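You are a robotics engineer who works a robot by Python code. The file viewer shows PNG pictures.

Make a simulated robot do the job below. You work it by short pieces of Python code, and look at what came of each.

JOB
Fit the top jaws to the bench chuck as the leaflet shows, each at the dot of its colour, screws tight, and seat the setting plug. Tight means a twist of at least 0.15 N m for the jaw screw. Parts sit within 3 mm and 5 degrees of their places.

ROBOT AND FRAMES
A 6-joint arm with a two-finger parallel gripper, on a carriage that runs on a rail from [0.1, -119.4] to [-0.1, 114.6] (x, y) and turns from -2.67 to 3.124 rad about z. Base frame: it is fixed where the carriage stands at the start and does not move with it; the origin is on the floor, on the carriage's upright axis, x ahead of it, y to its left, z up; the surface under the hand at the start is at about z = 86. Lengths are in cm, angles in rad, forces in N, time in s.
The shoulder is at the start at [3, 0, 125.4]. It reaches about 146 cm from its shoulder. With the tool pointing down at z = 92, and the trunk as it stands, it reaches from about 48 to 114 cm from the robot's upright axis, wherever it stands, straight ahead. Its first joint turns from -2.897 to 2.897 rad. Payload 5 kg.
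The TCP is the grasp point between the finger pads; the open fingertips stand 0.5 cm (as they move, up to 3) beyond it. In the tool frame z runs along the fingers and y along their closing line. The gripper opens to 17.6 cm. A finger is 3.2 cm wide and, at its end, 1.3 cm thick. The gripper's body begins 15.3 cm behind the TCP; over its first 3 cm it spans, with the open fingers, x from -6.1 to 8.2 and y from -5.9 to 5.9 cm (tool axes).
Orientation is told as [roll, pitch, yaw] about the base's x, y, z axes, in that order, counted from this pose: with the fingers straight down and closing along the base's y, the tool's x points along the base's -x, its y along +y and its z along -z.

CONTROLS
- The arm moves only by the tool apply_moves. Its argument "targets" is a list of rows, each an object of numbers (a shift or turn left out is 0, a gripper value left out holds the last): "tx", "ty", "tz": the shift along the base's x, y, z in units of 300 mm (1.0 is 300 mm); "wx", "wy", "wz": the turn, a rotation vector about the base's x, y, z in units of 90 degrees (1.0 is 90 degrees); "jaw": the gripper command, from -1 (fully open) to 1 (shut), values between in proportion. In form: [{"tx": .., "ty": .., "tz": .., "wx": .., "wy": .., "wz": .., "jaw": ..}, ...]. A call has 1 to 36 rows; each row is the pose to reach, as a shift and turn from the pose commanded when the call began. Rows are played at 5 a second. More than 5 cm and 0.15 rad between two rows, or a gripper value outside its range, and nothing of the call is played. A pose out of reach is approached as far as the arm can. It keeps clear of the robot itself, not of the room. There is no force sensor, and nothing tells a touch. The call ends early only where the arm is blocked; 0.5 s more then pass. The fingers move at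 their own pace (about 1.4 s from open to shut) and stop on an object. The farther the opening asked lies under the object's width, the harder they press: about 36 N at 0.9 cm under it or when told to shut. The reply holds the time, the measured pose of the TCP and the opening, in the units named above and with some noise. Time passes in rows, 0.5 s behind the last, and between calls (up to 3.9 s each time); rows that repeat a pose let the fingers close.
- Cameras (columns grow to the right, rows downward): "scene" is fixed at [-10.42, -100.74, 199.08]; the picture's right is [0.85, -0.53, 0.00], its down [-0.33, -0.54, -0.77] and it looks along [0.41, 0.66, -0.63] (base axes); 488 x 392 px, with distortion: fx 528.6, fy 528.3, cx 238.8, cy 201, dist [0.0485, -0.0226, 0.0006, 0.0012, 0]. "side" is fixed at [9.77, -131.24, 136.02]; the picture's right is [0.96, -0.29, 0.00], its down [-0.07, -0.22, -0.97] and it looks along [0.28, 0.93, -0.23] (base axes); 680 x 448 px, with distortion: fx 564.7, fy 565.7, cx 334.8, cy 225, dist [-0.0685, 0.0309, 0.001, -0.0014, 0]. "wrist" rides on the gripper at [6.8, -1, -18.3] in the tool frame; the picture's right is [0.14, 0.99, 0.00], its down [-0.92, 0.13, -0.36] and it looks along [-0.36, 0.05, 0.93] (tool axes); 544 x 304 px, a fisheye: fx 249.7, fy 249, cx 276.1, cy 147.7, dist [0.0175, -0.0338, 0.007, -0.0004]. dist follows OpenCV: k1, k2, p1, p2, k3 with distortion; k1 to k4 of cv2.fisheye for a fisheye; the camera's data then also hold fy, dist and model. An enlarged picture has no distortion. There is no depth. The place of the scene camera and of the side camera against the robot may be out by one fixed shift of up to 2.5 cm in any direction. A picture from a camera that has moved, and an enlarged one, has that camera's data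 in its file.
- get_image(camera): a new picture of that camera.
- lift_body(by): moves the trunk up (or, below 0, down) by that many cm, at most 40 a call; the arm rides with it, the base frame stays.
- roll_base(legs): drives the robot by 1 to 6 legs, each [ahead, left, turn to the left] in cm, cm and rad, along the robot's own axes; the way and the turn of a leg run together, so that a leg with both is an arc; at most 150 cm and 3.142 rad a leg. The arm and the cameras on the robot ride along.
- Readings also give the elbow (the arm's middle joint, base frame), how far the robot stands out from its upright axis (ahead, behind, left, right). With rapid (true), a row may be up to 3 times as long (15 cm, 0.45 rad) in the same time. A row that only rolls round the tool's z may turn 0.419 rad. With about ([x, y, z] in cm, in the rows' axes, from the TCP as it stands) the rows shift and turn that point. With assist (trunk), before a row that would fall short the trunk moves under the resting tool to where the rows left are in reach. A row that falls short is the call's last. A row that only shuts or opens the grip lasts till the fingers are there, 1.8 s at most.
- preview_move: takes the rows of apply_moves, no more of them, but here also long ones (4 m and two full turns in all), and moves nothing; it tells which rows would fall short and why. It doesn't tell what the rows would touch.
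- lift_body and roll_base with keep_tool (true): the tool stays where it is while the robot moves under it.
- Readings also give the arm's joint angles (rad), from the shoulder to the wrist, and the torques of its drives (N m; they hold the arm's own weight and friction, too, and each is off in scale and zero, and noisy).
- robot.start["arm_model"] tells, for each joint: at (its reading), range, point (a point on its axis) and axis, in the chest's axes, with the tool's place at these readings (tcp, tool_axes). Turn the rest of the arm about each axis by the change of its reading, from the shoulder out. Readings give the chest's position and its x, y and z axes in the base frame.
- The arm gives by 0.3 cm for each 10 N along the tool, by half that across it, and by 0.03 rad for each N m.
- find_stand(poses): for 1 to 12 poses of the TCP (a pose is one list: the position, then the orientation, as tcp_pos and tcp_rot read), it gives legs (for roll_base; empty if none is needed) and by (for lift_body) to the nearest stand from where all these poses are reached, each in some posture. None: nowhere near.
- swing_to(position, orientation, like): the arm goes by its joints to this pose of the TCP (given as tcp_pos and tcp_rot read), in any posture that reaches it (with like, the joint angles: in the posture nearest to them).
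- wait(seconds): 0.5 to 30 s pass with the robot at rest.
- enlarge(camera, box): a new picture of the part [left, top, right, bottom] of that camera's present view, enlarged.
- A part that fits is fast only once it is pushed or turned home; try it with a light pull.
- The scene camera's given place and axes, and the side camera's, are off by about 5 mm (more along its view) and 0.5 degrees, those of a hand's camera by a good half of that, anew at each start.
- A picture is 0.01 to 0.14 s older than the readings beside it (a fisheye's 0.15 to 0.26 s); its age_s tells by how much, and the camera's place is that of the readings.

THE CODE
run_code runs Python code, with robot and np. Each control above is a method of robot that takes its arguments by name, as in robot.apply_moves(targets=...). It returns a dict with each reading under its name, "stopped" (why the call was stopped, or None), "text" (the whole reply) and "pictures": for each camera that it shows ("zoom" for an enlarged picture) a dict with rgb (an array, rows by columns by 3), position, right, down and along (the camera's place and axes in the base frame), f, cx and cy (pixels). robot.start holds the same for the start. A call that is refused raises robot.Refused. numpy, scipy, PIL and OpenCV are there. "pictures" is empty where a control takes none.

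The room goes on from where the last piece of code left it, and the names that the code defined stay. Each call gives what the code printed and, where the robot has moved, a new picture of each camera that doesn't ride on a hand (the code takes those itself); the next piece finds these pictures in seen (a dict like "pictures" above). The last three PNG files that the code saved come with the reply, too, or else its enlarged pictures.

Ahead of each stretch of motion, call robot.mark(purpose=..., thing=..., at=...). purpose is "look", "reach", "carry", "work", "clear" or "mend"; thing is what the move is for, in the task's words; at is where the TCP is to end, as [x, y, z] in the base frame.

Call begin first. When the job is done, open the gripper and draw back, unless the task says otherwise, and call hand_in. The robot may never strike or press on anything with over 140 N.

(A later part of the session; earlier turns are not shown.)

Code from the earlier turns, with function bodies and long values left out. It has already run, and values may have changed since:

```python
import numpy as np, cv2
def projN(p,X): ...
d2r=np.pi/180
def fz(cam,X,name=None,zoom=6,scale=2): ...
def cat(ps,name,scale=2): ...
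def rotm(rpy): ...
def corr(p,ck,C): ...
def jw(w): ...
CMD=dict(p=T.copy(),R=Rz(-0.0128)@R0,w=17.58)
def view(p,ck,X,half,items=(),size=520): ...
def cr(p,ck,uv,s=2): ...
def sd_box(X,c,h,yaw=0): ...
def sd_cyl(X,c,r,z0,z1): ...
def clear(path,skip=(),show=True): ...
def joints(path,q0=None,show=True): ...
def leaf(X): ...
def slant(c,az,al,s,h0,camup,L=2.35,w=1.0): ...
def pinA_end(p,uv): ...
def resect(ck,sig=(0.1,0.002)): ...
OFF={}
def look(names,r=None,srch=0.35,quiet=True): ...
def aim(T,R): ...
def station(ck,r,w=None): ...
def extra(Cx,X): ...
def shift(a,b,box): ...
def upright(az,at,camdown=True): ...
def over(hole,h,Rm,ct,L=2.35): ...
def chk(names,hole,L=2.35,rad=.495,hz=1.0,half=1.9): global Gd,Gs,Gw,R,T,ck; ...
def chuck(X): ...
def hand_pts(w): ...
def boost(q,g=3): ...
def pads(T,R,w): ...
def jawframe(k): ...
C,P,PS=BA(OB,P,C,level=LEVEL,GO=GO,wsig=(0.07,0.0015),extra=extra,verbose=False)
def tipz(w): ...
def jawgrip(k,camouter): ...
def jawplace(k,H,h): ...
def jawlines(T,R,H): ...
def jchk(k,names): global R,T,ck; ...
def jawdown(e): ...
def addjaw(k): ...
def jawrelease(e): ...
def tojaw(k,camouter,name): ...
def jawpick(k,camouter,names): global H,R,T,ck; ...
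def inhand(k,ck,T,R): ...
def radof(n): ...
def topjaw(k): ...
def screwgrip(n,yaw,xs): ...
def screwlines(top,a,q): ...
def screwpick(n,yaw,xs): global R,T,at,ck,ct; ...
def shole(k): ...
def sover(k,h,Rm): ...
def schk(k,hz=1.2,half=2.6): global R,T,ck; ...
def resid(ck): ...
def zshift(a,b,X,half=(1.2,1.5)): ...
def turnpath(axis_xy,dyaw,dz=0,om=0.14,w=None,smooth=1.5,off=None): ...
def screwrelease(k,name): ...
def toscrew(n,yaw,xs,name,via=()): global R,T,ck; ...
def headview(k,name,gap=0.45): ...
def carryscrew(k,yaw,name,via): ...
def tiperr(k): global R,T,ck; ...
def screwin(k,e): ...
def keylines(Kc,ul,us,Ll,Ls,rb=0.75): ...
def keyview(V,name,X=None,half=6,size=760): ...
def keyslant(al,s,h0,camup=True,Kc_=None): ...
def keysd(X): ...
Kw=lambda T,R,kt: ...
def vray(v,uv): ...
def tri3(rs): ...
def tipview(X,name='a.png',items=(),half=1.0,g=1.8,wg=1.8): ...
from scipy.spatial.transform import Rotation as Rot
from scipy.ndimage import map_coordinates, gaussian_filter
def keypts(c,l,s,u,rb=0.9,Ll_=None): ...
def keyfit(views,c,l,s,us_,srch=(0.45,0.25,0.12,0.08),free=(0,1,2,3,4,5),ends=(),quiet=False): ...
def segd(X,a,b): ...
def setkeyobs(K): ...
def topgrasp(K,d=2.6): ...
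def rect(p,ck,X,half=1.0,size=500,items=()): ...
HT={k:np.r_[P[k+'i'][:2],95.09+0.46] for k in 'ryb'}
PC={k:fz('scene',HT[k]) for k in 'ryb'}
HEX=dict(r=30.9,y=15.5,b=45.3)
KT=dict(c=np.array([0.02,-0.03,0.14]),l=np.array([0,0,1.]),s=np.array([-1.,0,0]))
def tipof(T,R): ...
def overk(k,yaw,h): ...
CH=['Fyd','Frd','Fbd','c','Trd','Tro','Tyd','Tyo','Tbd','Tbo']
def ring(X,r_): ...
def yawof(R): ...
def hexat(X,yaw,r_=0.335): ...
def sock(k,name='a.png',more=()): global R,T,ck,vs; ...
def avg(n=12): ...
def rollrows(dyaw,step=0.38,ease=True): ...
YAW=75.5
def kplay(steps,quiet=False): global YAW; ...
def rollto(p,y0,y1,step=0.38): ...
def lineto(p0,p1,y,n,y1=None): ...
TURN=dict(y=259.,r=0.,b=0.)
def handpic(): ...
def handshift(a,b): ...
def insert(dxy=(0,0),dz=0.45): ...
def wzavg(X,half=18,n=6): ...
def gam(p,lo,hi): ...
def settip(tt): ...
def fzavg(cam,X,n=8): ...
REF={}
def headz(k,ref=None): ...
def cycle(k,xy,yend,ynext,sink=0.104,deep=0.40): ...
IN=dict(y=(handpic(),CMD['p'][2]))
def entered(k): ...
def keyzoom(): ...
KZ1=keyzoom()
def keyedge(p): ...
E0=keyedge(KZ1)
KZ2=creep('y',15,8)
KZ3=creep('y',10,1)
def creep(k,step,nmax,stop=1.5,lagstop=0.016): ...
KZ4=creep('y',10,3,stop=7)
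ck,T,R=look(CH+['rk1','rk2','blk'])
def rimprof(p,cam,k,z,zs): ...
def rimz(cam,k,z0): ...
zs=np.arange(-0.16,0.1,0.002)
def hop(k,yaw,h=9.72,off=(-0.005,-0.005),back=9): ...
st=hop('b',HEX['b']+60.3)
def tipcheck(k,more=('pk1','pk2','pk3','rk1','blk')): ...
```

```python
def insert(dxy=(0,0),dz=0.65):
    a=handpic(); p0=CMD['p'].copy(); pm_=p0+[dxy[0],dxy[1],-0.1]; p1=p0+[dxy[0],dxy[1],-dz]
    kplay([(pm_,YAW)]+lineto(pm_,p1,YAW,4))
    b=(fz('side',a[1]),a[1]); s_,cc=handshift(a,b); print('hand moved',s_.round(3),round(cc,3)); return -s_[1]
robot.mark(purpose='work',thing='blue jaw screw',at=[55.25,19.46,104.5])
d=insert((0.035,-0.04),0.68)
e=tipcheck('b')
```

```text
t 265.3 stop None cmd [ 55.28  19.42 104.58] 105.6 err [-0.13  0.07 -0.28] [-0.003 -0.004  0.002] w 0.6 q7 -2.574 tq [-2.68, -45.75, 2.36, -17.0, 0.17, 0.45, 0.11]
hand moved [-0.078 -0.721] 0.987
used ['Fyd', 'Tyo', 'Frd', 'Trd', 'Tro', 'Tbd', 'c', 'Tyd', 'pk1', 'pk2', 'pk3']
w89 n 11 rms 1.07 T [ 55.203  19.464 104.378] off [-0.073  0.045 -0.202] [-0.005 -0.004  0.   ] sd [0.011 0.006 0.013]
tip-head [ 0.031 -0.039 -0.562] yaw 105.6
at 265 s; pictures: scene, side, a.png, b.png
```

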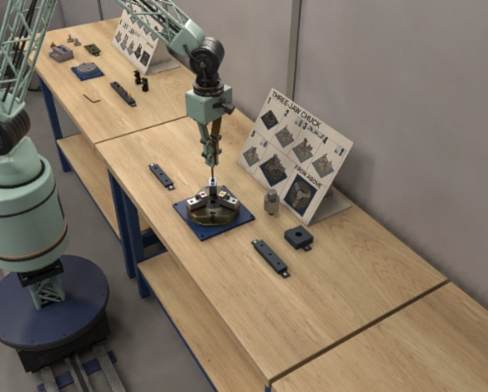

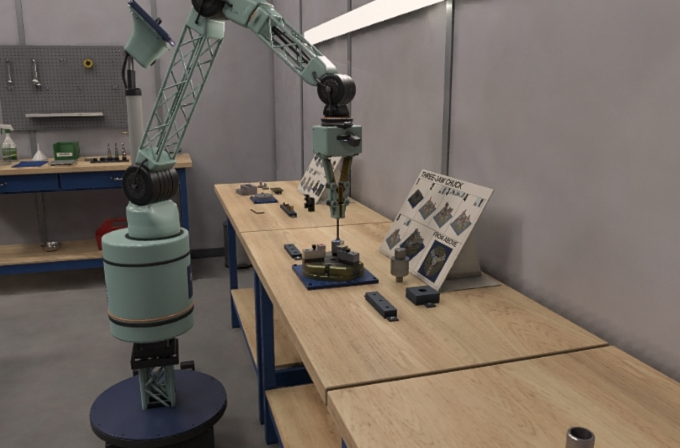

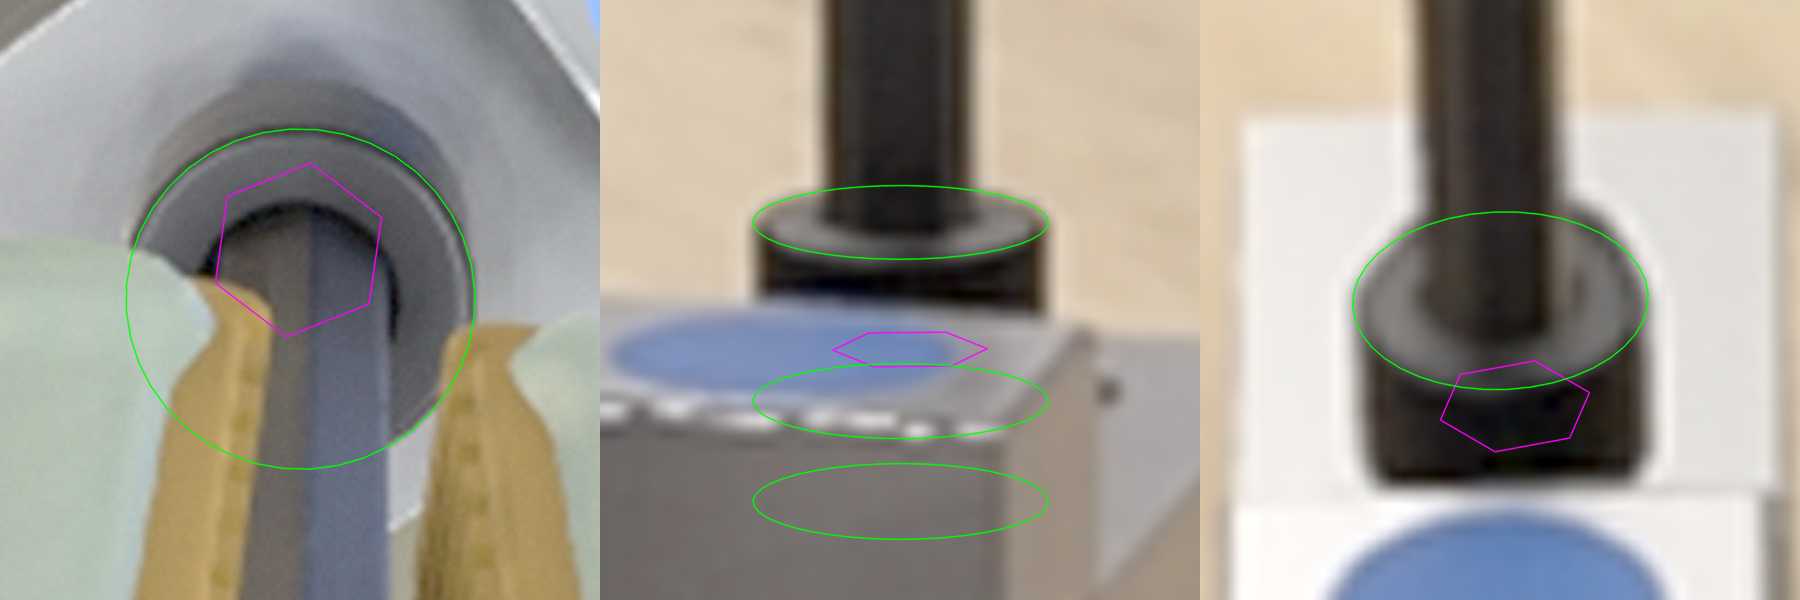

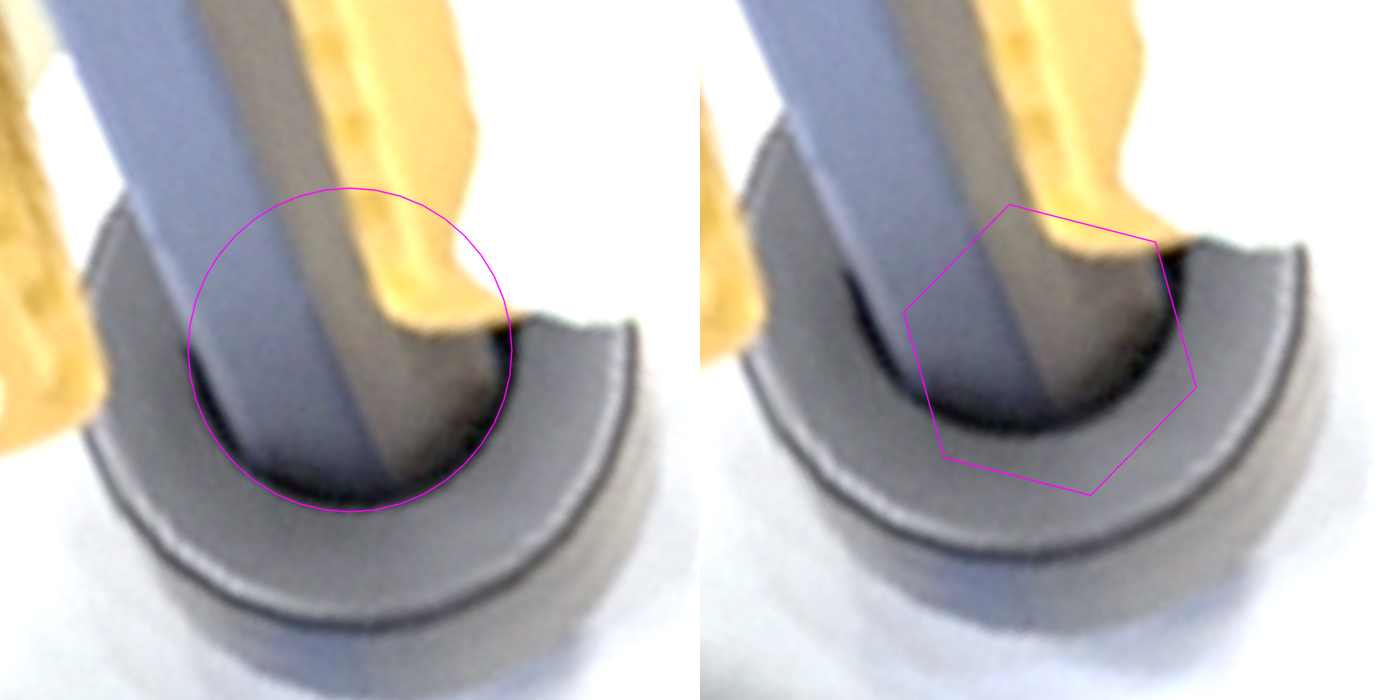

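```python
def cycle(k,xy,yend,ynext,sink=0.104,hs=(0.6,0.42,0.28,0.14,0),xy1=None):
    """one stroke, lift, roll back and re-entry"""
    p1=CMD['p']+[0,0,-0.08]; zin=HT[k][2]-sink+9.05
    if xy1 is not None: p1[:2]=xy1
    p1[2]=min(p1[2],zin+0.03); pu=np.r_[xy,zin+0.87]
    st=[(p1,YAW)]+rollto(p1,YAW,yend,0.41)+[(p1,yend+5),(p1+[0,0,0.45],yend+6),(pu,yend+6)]
    n=len(st); kplay(st)
    kplay(rollto(pu,YAW,ynext,0.41)+[(np.r_[xy,zin+h],ynext) for h in hs]); HT[k][2]-=sink
y0=YAW
cycle('b',(55.255,19.445),-184,122.5,sink=(y0+184-6.5)/360*0.125,hs=(0.7,0.6,0.6),xy1=(55.26,19.44)); TURN['b']+=y0+184-6.5
print('head',rimz('scene','b',HT['b'][2]),rimz('side','b',HT['b'][2]),HT['b'][2])
e=tipcheck('b')
```

```text
t 270.0 stop None cmd [ 55.26  19.44 105.36] -178 err [ 0.    0.09 -0.2 ] [0.007 0.002 0.005] w 0.6 q7 2.37 tq [-2.23, -48.12, 1.3, -19.95, 0.18, 0.14, 0.22]
t 274.1 stop None cmd [ 55.26  19.44 105.09] 122.5 err [ 0.04  0.07 -0.21] [-0.004  0.    -0.007] w 0.6 q7 -2.859 tq [-0.96, -47.93, 2.33, -19.77, 0.46, 0.19, 0.18]
head 95.4197013888889 95.4397013888889 95.4417013888889
used ['Fyd', 'Tyo', 'Frd', 'Trd', 'Tro', 'Tbd', 'Tbo', 'c', 'Tyd', 'pk3']
w90 n 10 rms 1.51 T [ 55.211  19.445 104.96 ] off [-0.044 -0.    -0.132] [-0.002  0.004 -0.006] sd [0.01  0.007 0.012]
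tip-head [-0.035 -0.02   0.118] yaw 122.1
at 274 s; pictures: scene, side, a.png, b.png
```

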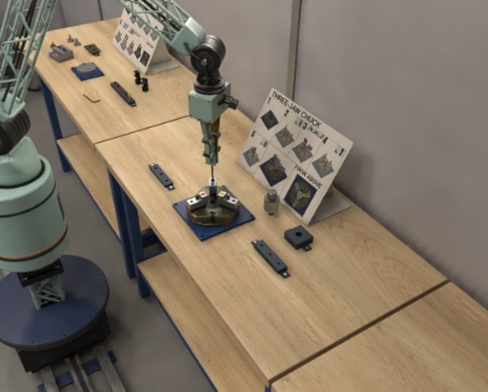

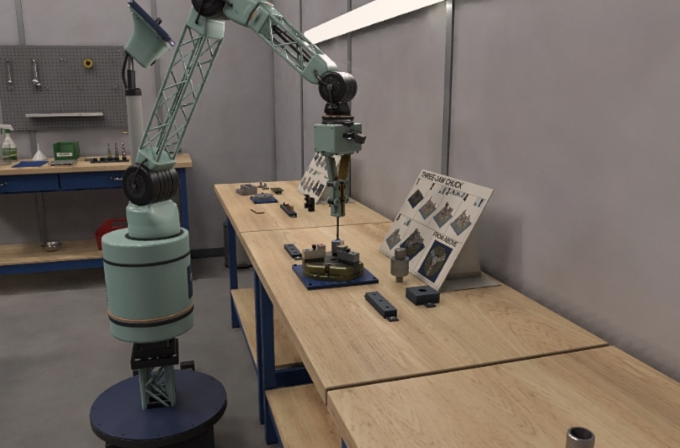

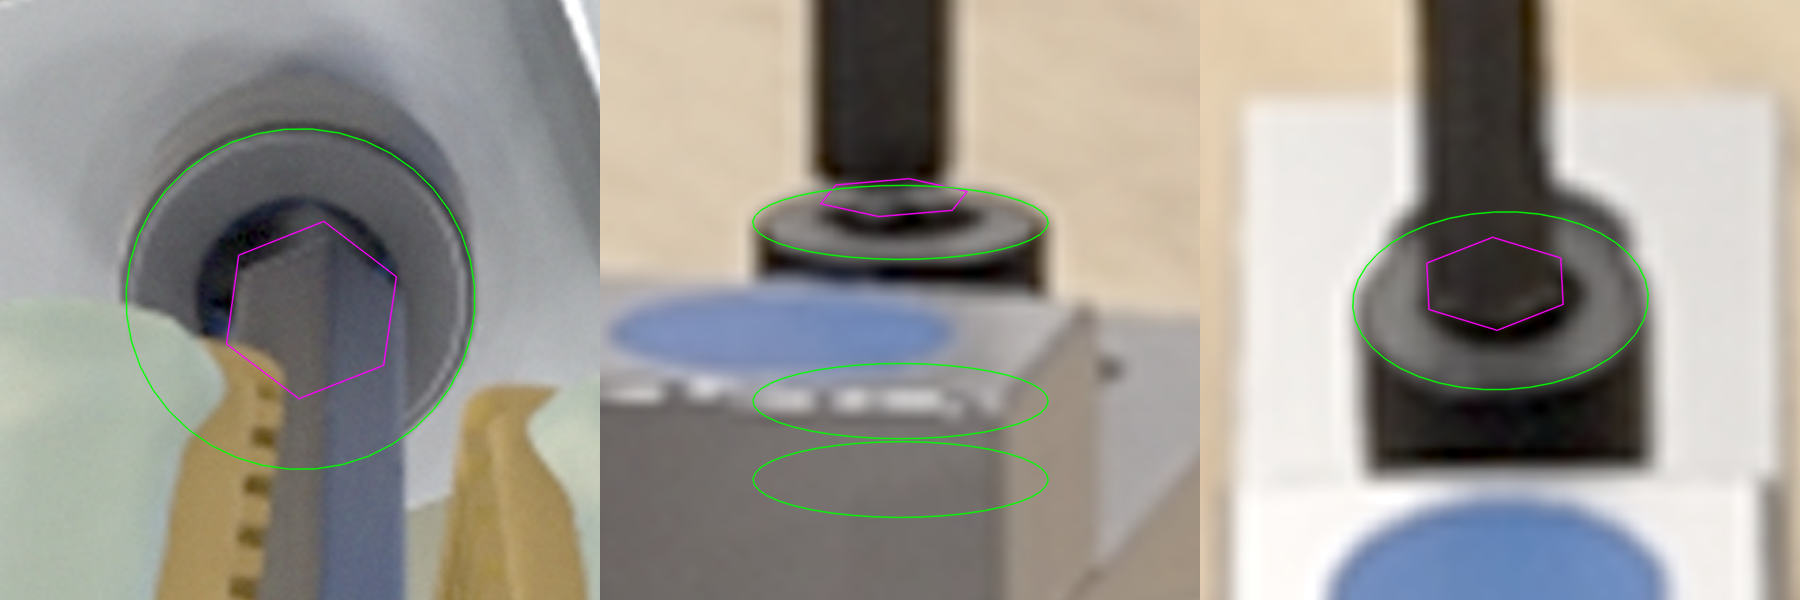

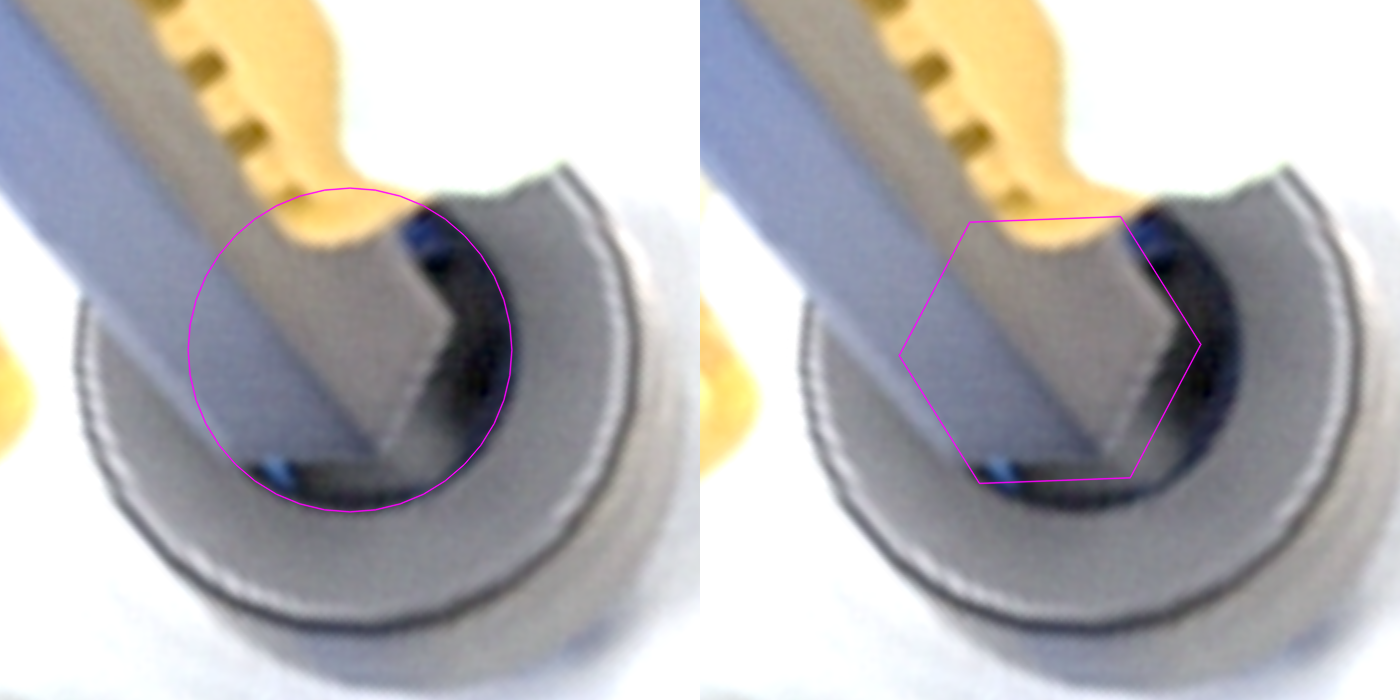

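```python
KT['c']=np.array([0.02,-0.03,0.19]); settip([-0.042,-0.02,9.30])
d=insert((0.07,-0.005),0.6)
IN['b']=(handpic(),CMD['p'][2])
e=tipcheck('b')
```

```text
t 275.3 stop None cmd [ 55.32  19.44 104.49] 122.5 err [ 0.   -0.09 -0.17] [-0.002  0.003  0.001] w 0.6 q7 -2.864 tq [-1.29, -45.74, 1.75, -20.82, 0.58, -0.3, 0.0]
hand moved [ 0.115 -0.544] 0.992
used ['Fyd', 'Tyo', 'Frd', 'Trd', 'Tro', 'Tbd', 'c', 'Tyd', 'pk3']
w91 n 9 rms 1.27 T [ 55.325  19.437 104.466] off [-0.    -0.003 -0.026] [-0.002  0.005  0.001] sd [0.012 0.008 0.013]
tip-head [ 0.025  0.005 -0.275] yaw 122.6
at 275 s; pictures: scene, side, a.png, b.png
```

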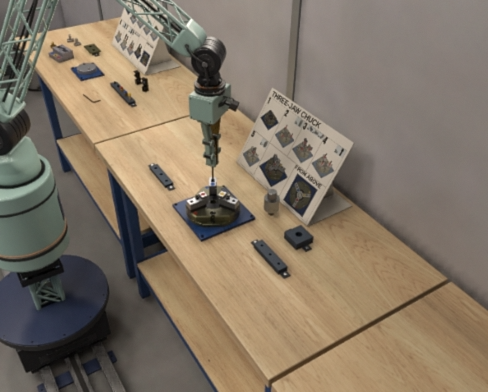

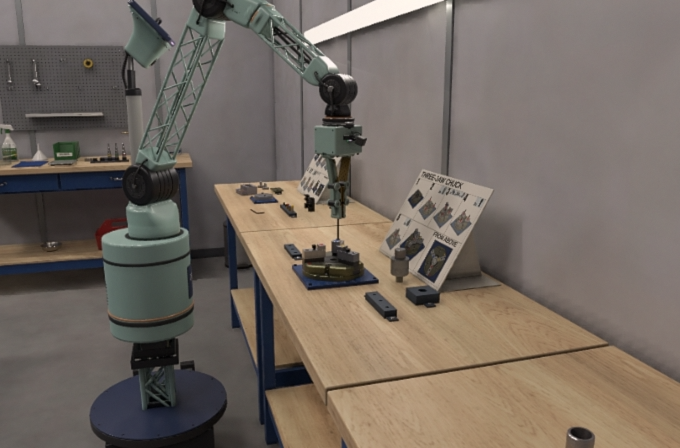

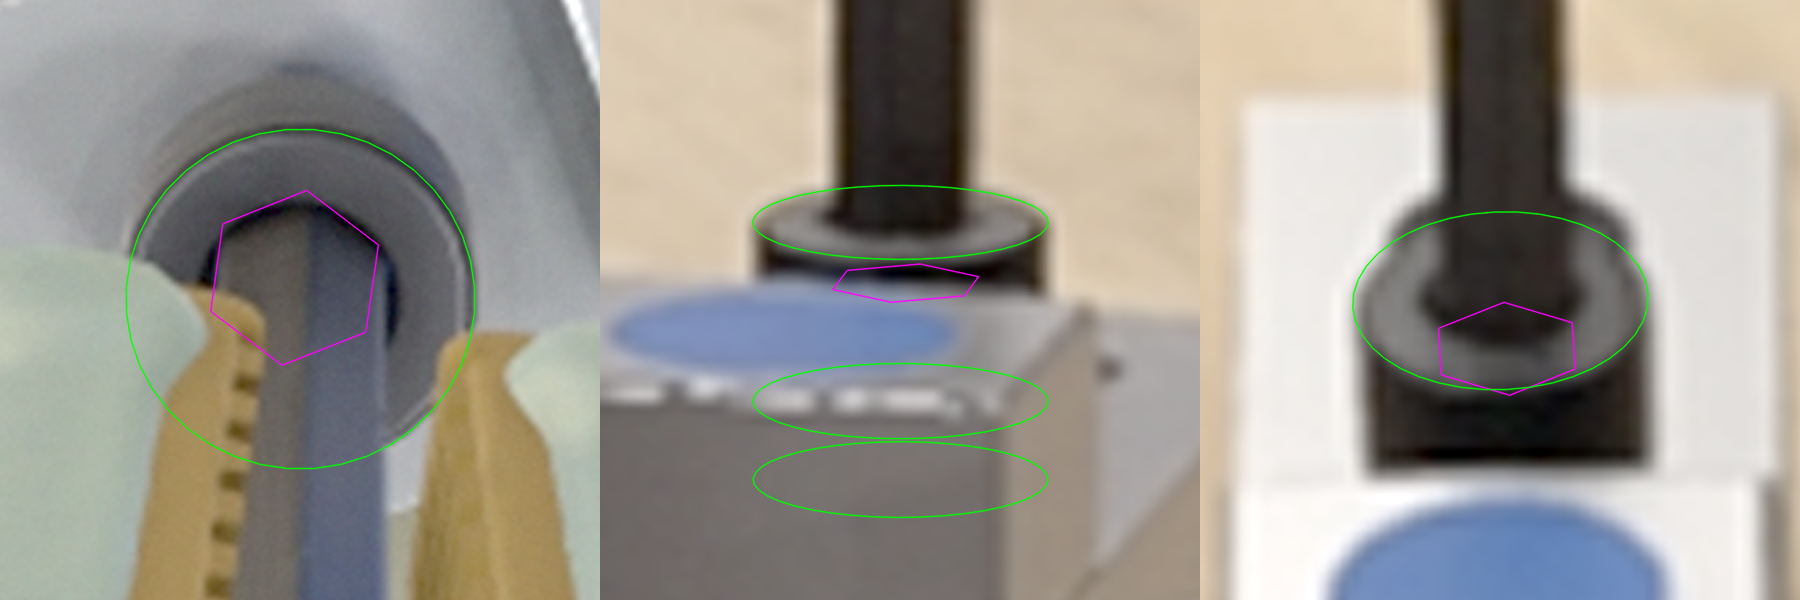

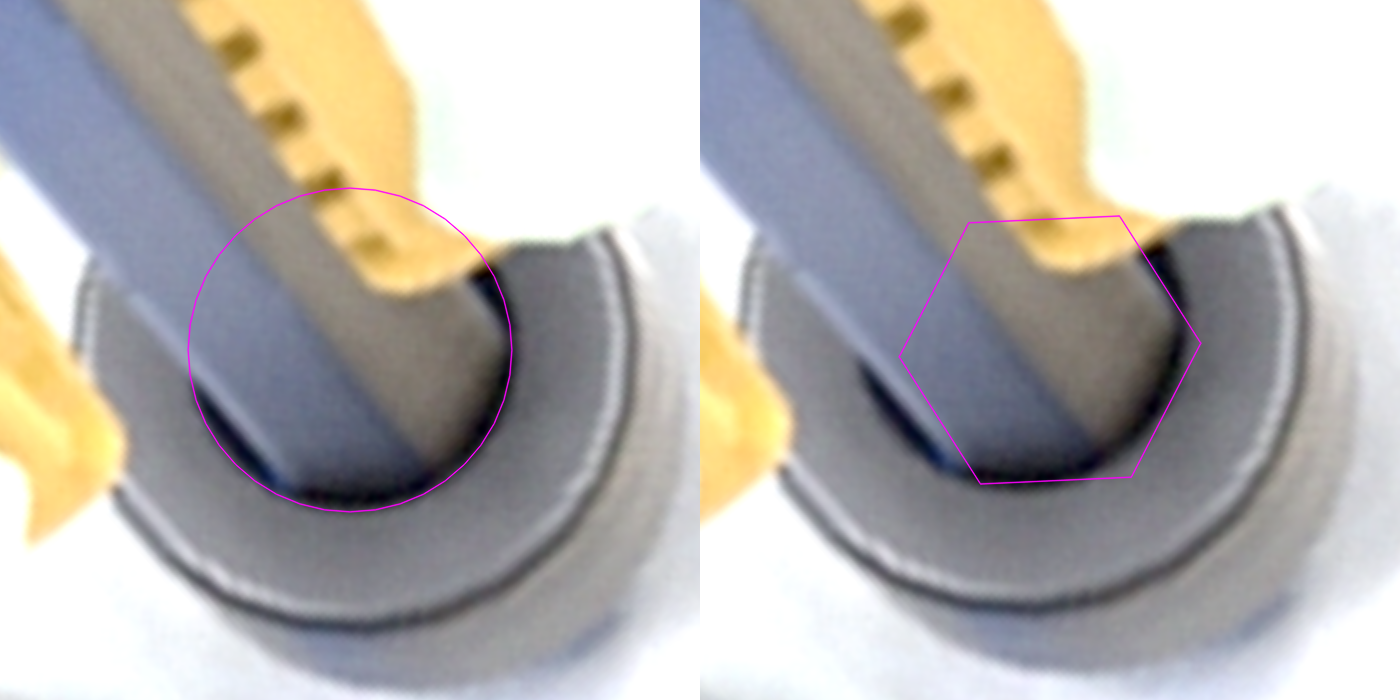

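```python
def cycle(k,xy,yend,ynext,sink=0.104,hs=(0.6,0.45,0.3,0.15,0),xy1=None):
    p1=CMD['p'].copy(); zin=HT[k][2]-sink+8.99
    if xy1 is not None: p1[:2]=xy1
    p1[2]=zin+0.02; pu=np.r_[xy,zin+0.9]
    kplay([(p1,YAW)]+rollto(p1,YAW,yend,0.41)+[(p1,yend+5),(p1+[0,0,0.45],yend+6),(pu,yend+6)])
    kplay(rollto(pu,YAW,ynext,0.41)+[(np.r_[xy,zin+h],ynext) for h in hs]); HT[k][2]-=sink
def depth(k,d0,h0):
    a,z0=IN[k]; s_,cc=handshift(a,(fz('side',a[1]),a[1])); d=d0-s_[1]-(h0-HT[k][2]); print('hand vs ref',s_.round(3),round(cc,3),'depth in socket',round(d,3)); return d
hb0=HT['b'][2]
for i in range(3):
    cycle('b',(55.31,19.44),-184,122.5,xy1=(55.29,19.445)); TURN['b']+=300
    d=depth('b',0.30,hb0); hz=rimz('scene','b',HT['b'][2])+0.015; print('head',round(hz,3),round(HT['b'][2],3))
    if d<0.2 or abs(hz-HT['b'][2])>0.035: break
e=tipcheck('b')
```

```text
t 280.1 stop None cmd [ 55.31  19.44 105.23] -178 err [ 0.09 -0.02  0.  ] [-0.     0.002 -0.003] w 0.6 q7 2.379 tq [-1.07, -45.68, 1.71, -20.79, 0.62, -0.23, -0.17]
t 284.9 stop None cmd [ 55.31  19.44 104.33] 122.5 err [-0.1   0.02 -0.04] [-0.001  0.     0.002] w 0.6 q7 -2.869 tq [-2.91, -48.64, 1.85, -20.29, 0.31, -0.08, 0.08]
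hand vs ref [-0.038 -0.212] 0.995 depth in socket 0.408
head 95.341 95.338
t 289.7 stop None cmd [ 55.31  19.44 105.12] -178 err [-0.08  0.01 -0.17] [ 0.001 -0.001  0.001] w 0.6 q7 2.375 tq [-0.09, -47.79, 1.01, -18.39, 0.38, -0.22, 0.18]
t 294.5 stop None cmd [ 55.31  19.44 104.22] 122.5 err [ 0.01  0.08 -0.06] [-0.     0.004  0.001] w 0.6 q7 -2.868 tq [-3.51, -49.28, 1.99, -18.29, 0.45, 0.28, 0.06]
hand vs ref [-0.09 -0.2 ] 0.996 depth in socket 0.292
head 95.235 95.234
t 299.4 stop None cmd [ 55.31  19.44 105.02] -178 err [ 0.04 -0.02 -0.11] [ 0.001 -0.003  0.008] w 0.6 q7 2.367 tq [-3.04, -46.18, 1.06, -20.01, 0.63, 0.0, 0.12]
t 304.4 stop None cmd [ 55.31  19.44 104.12] 122.5 err [-0.03 -0.08 -0.17] [ 0.003  0.007 -0.001] w 0.6 q7 -2.866 tq [-3.08, -49.16, 2.99, -20.25, 0.18, -0.69, -0.01]
hand vs ref [-0.017 -0.452] 0.994 depth in socket 0.44
head 95.135 95.13
used ['Fyd', 'Tyo', 'Frd', 'Trd', 'Tro', 'Tbd', 'c', 'Tyd', 'pk3']
w92 n 9 rms 1.02 T [ 55.273  19.429 104.023] off [-0.037 -0.011 -0.097] [-0.002  0.001 -0.002] sd [0.011 0.007 0.012]
tip-head [ 0.015 -0.005 -0.407] yaw 122.4
at 304 s; pictures: scene, side, a.png, b.png
```

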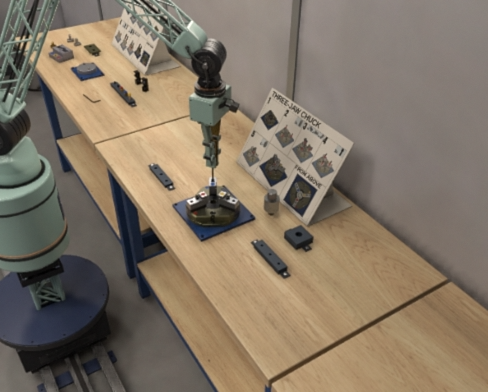

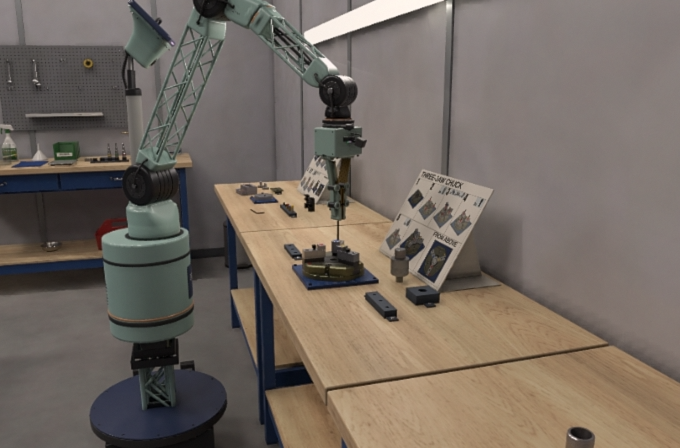

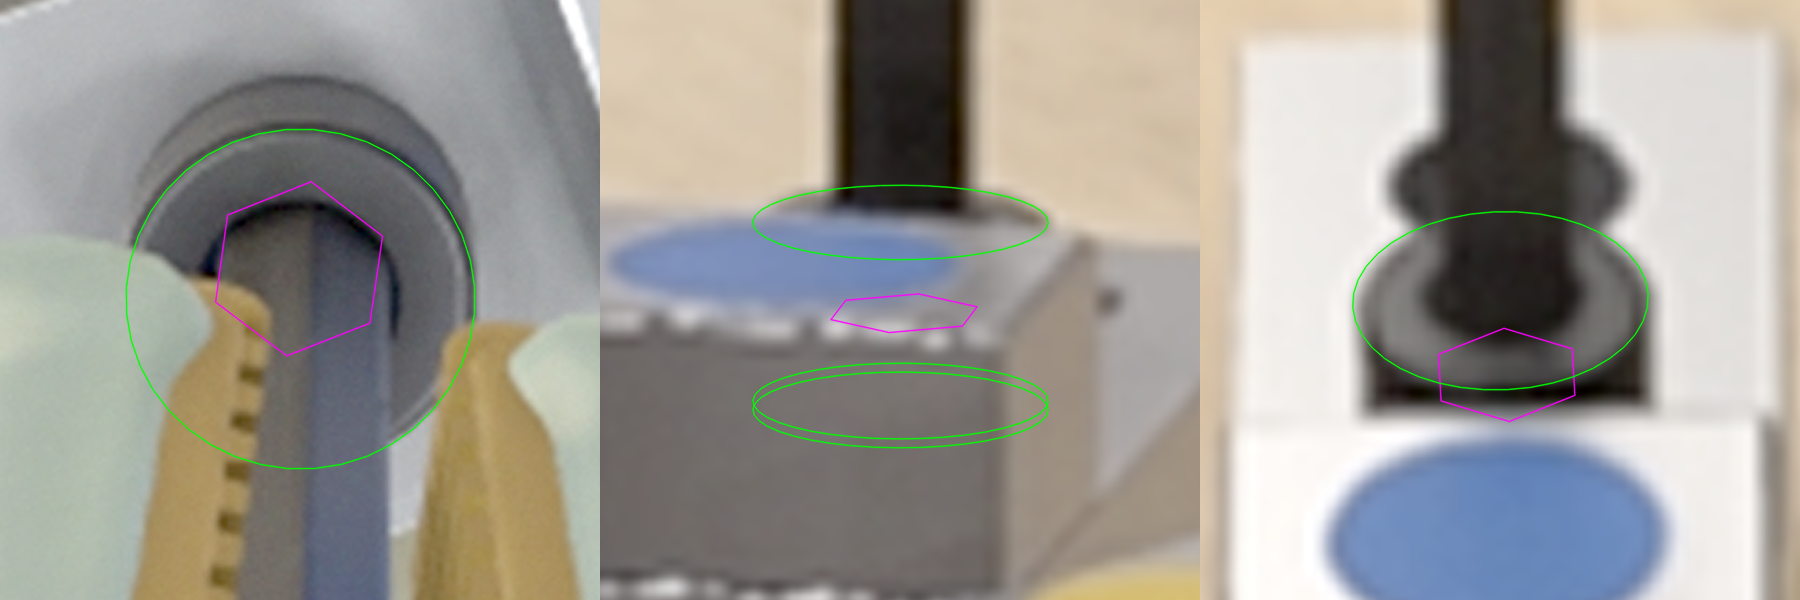

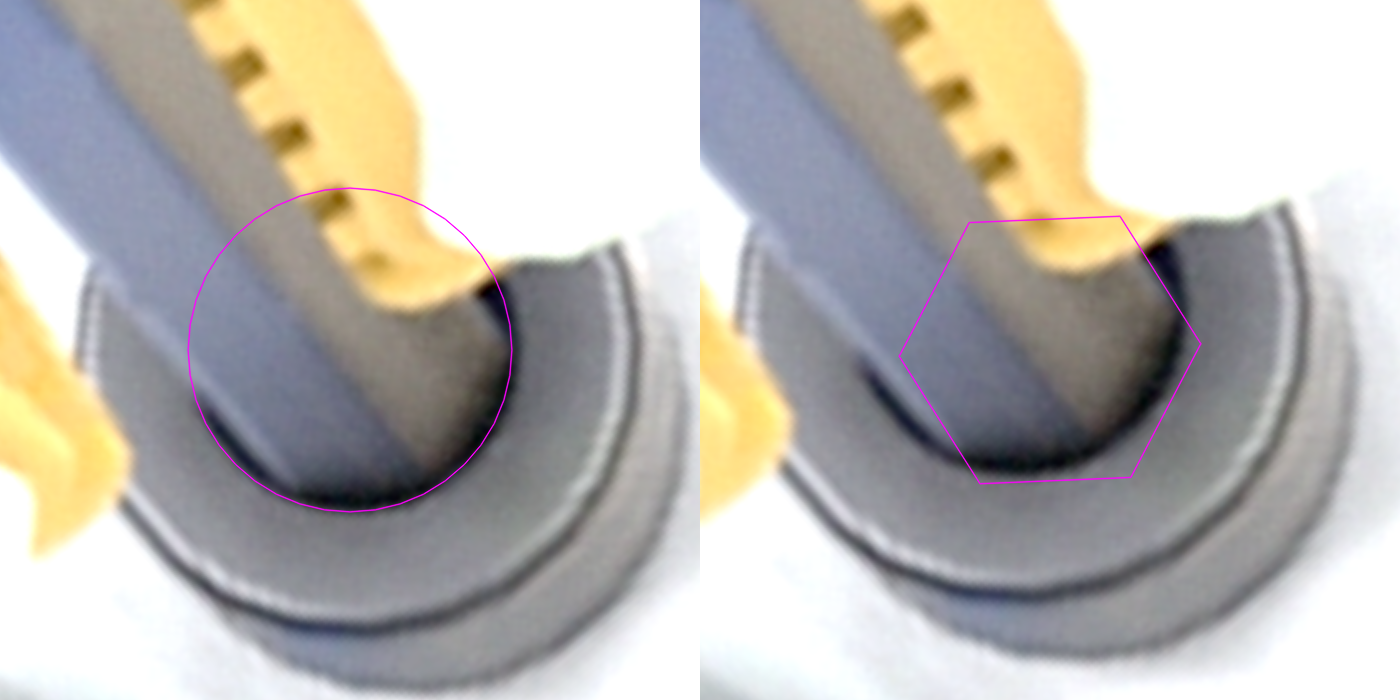

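```python
def creep(k,step,nmax,stop=1.5):
    zs=[]
    for i in range(nmax):
        n=2 if step>8 else 1
        r=kplay([(CMD['p'].copy(),YAW-step*(j+1)/n) for j in range(n)],quiet=True); z=status(k,r); zs.append(z)
        if abs(keyedge(z)-E0)>stop or r['grip_width']>0.625 or r['joint torques'][6]>0.8: break
    return zs
import io,contextlib
def status(k,r):
    global ck,T,R
    dr=Rot.from_matrix(rotm(r['tcp_rot'])@CMD['R'].T).as_rotvec(); z=keyzoom(); e=keyedge(z)-E0
    with contextlib.redirect_stdout(io.StringIO()): ck,T,R=look(CH+['pk1','pk2','pk3','rk1','blk'])
    print('yaw',YAW,'lag',round(dr[2],4),'seen lag',round(Rot.from_matrix(OFF['R']).as_rotvec()[2],4),'tq7',r['joint torques'][6],'w',r['grip_width'],'twist px',round(e,1),'head',round(rimz('scene',k,HT[k][2])+0.015,3)); return z
p1=np.r_[55.29,19.445,CMD['p'][2]-0.08]
r=kplay([(p1,YAW-2)]+rollto(p1,YAW-2,-15,0.33),quiet=True); HT['b'][2]=95.09
z0=status('b',r)
zs=creep('b',20,3,stop=3.5)
cat([boost(z,2) for z in [z0]+zs],'a.png',0.85)
```

```text
yaw -15.0 lag 0.0018 seen lag 0.0047 tq7 0.01 w 0.6 twist px 1.4 head 95.115
yaw -35.0 lag 0.0009 seen lag 0.0602 tq7 -0.4 w 0.6 twist px 1.2 head 95.109
yaw -55.0 lag -0.0011 seen lag 0.0063 tq7 0.26 w 0.6 twist px 11.1 head 95.107
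at 308 s; pictures: scene, side, a.png
```

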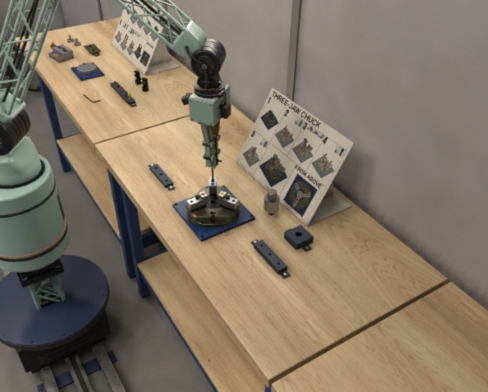

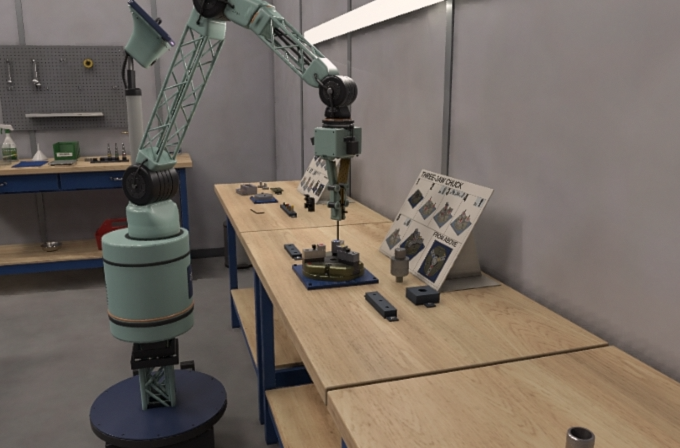

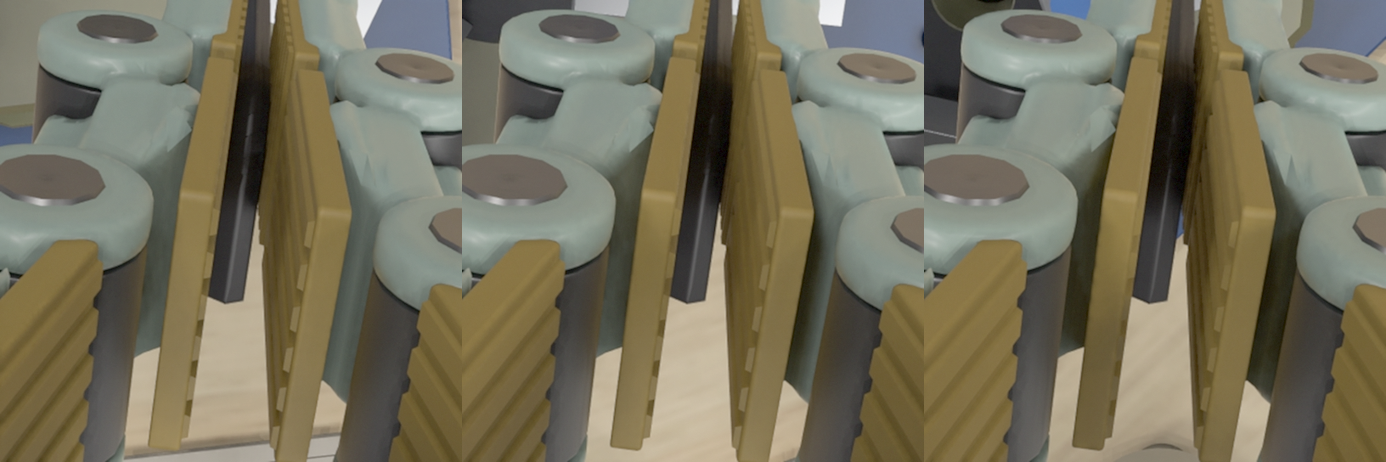

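```python
def keyedge(p):
    g=gaussian_filter(p['rgb'].astype(float).mean(2),1.0); xs=[]
    for y in range(325,348,2):
        row=g[y,272:305]; d=np.gradient(row); i=int(np.argmax(d[1:-1]))+1
        xs.append(272+i+0.5*(d[i-1]-d[i+1])/(d[i-1]-2*d[i]+d[i+1]-1e-9))
    return float(np.median(xs))
print([round(keyedge(z)-E0,1) for z in [KZ1,KZ2,KZ3,KZ4,z0]+zs])
zs=creep('b',20,3,stop=3.5)
cat([boost(z,2) for z in zs],'a.png',0.85)
```

```text
[0.0, 1.9, 3.0, 8.7, 0.2, 0.0, 0.2]
yaw -75.0 lag 0.001 seen lag 0.0223 tq7 0.18 w 0.6 twist px 1.8 head 95.107
yaw -95.0 lag 0.0021 seen lag 0.018 tq7 0.04 w 0.6 twist px 5.8 head 95.107
at 310 s; pictures: scene, side, a.png
```

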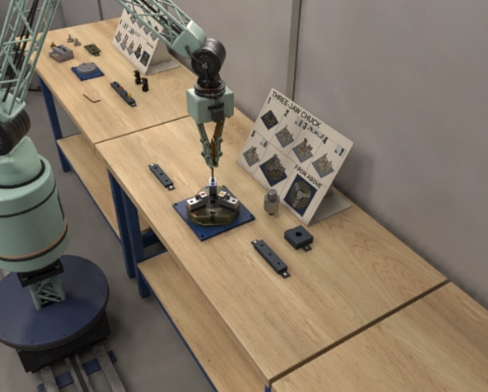

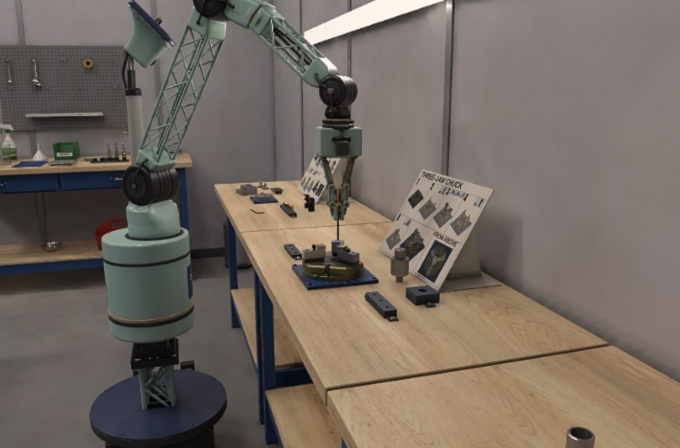

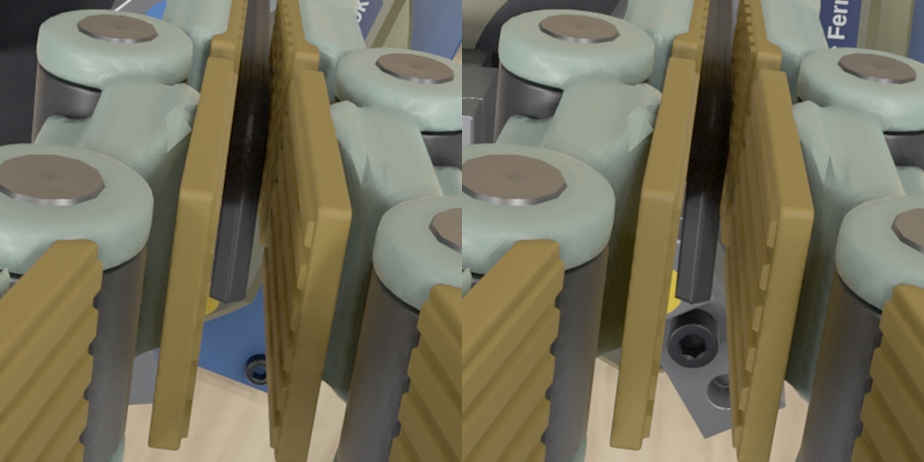

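```python
zs=creep('b',10,3,stop=8.5)
cat([boost(z,2) for z in zs],'a.png',0.85)
```

```text
yaw -105.0 lag 0.0076 seen lag 0.0389 tq7 0.21 w 0.6 twist px 7.2 head 95.107
yaw -115.0 lag 0.0121 seen lag 0.0396 tq7 0.46 w 0.6 twist px 9.5 head 95.107
at 312 s; pictures: scene, side, a.png
```

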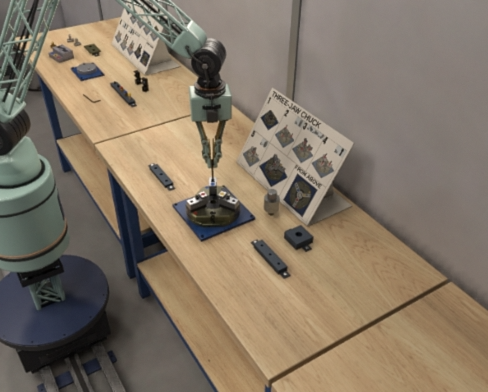

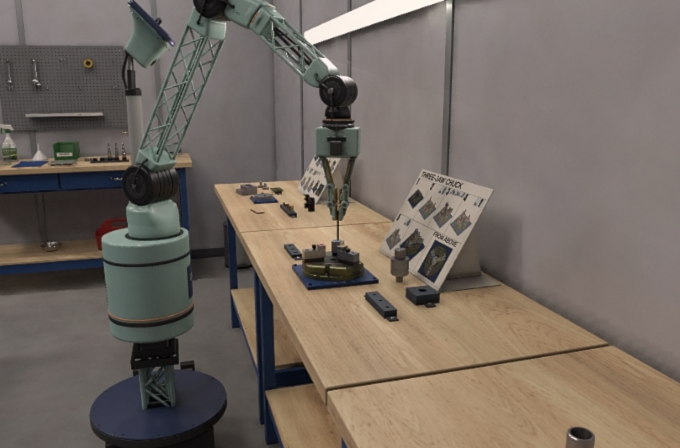

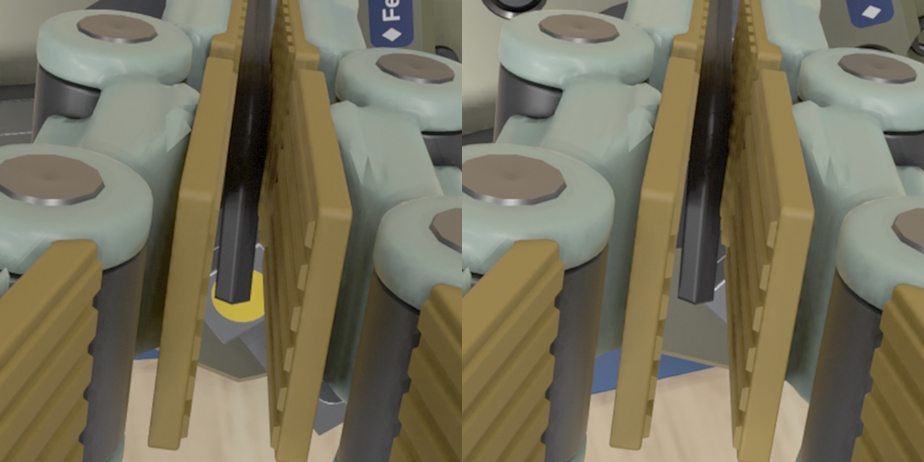

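```python
st=hop('r',HEX['r']+60.3,h=9.62,off=(0.016,-0.028)); print(len(st))
robot.mark(purpose='carry',thing='hex key to the red jaw screw',at=[float(x) for x in st[-1][0]])
kplay(st)
e=tipcheck('r')
```

```text
22
t 316.3 stop None cmd [ 46.86  14.56 105.18] 91.2 err [-0.03  0.12  0.06] [-0.001  0.001 -0.002] w 0.6 q7 -2.456 tq [-1.09, -45.34, 1.89, -19.47, 0.56, 0.1, 0.37]
used ['Tyd', 'Tyo', 'Frd', 'Tro', 'Fbd', 'Tbd', 'Tbo', 'c', 'Trd', 'pk1', 'pk2', 'pk3']
w100 n 12 rms 1.04 T [ 46.811  14.666 105.092] off [-0.045  0.101 -0.083] [-0.003  0.004 -0.009] sd [0.011 0.005 0.012]
tip-head [-0.052  0.091  0.237] yaw 90.7
at 316 s; pictures: scene, side, a.png, b.png
```

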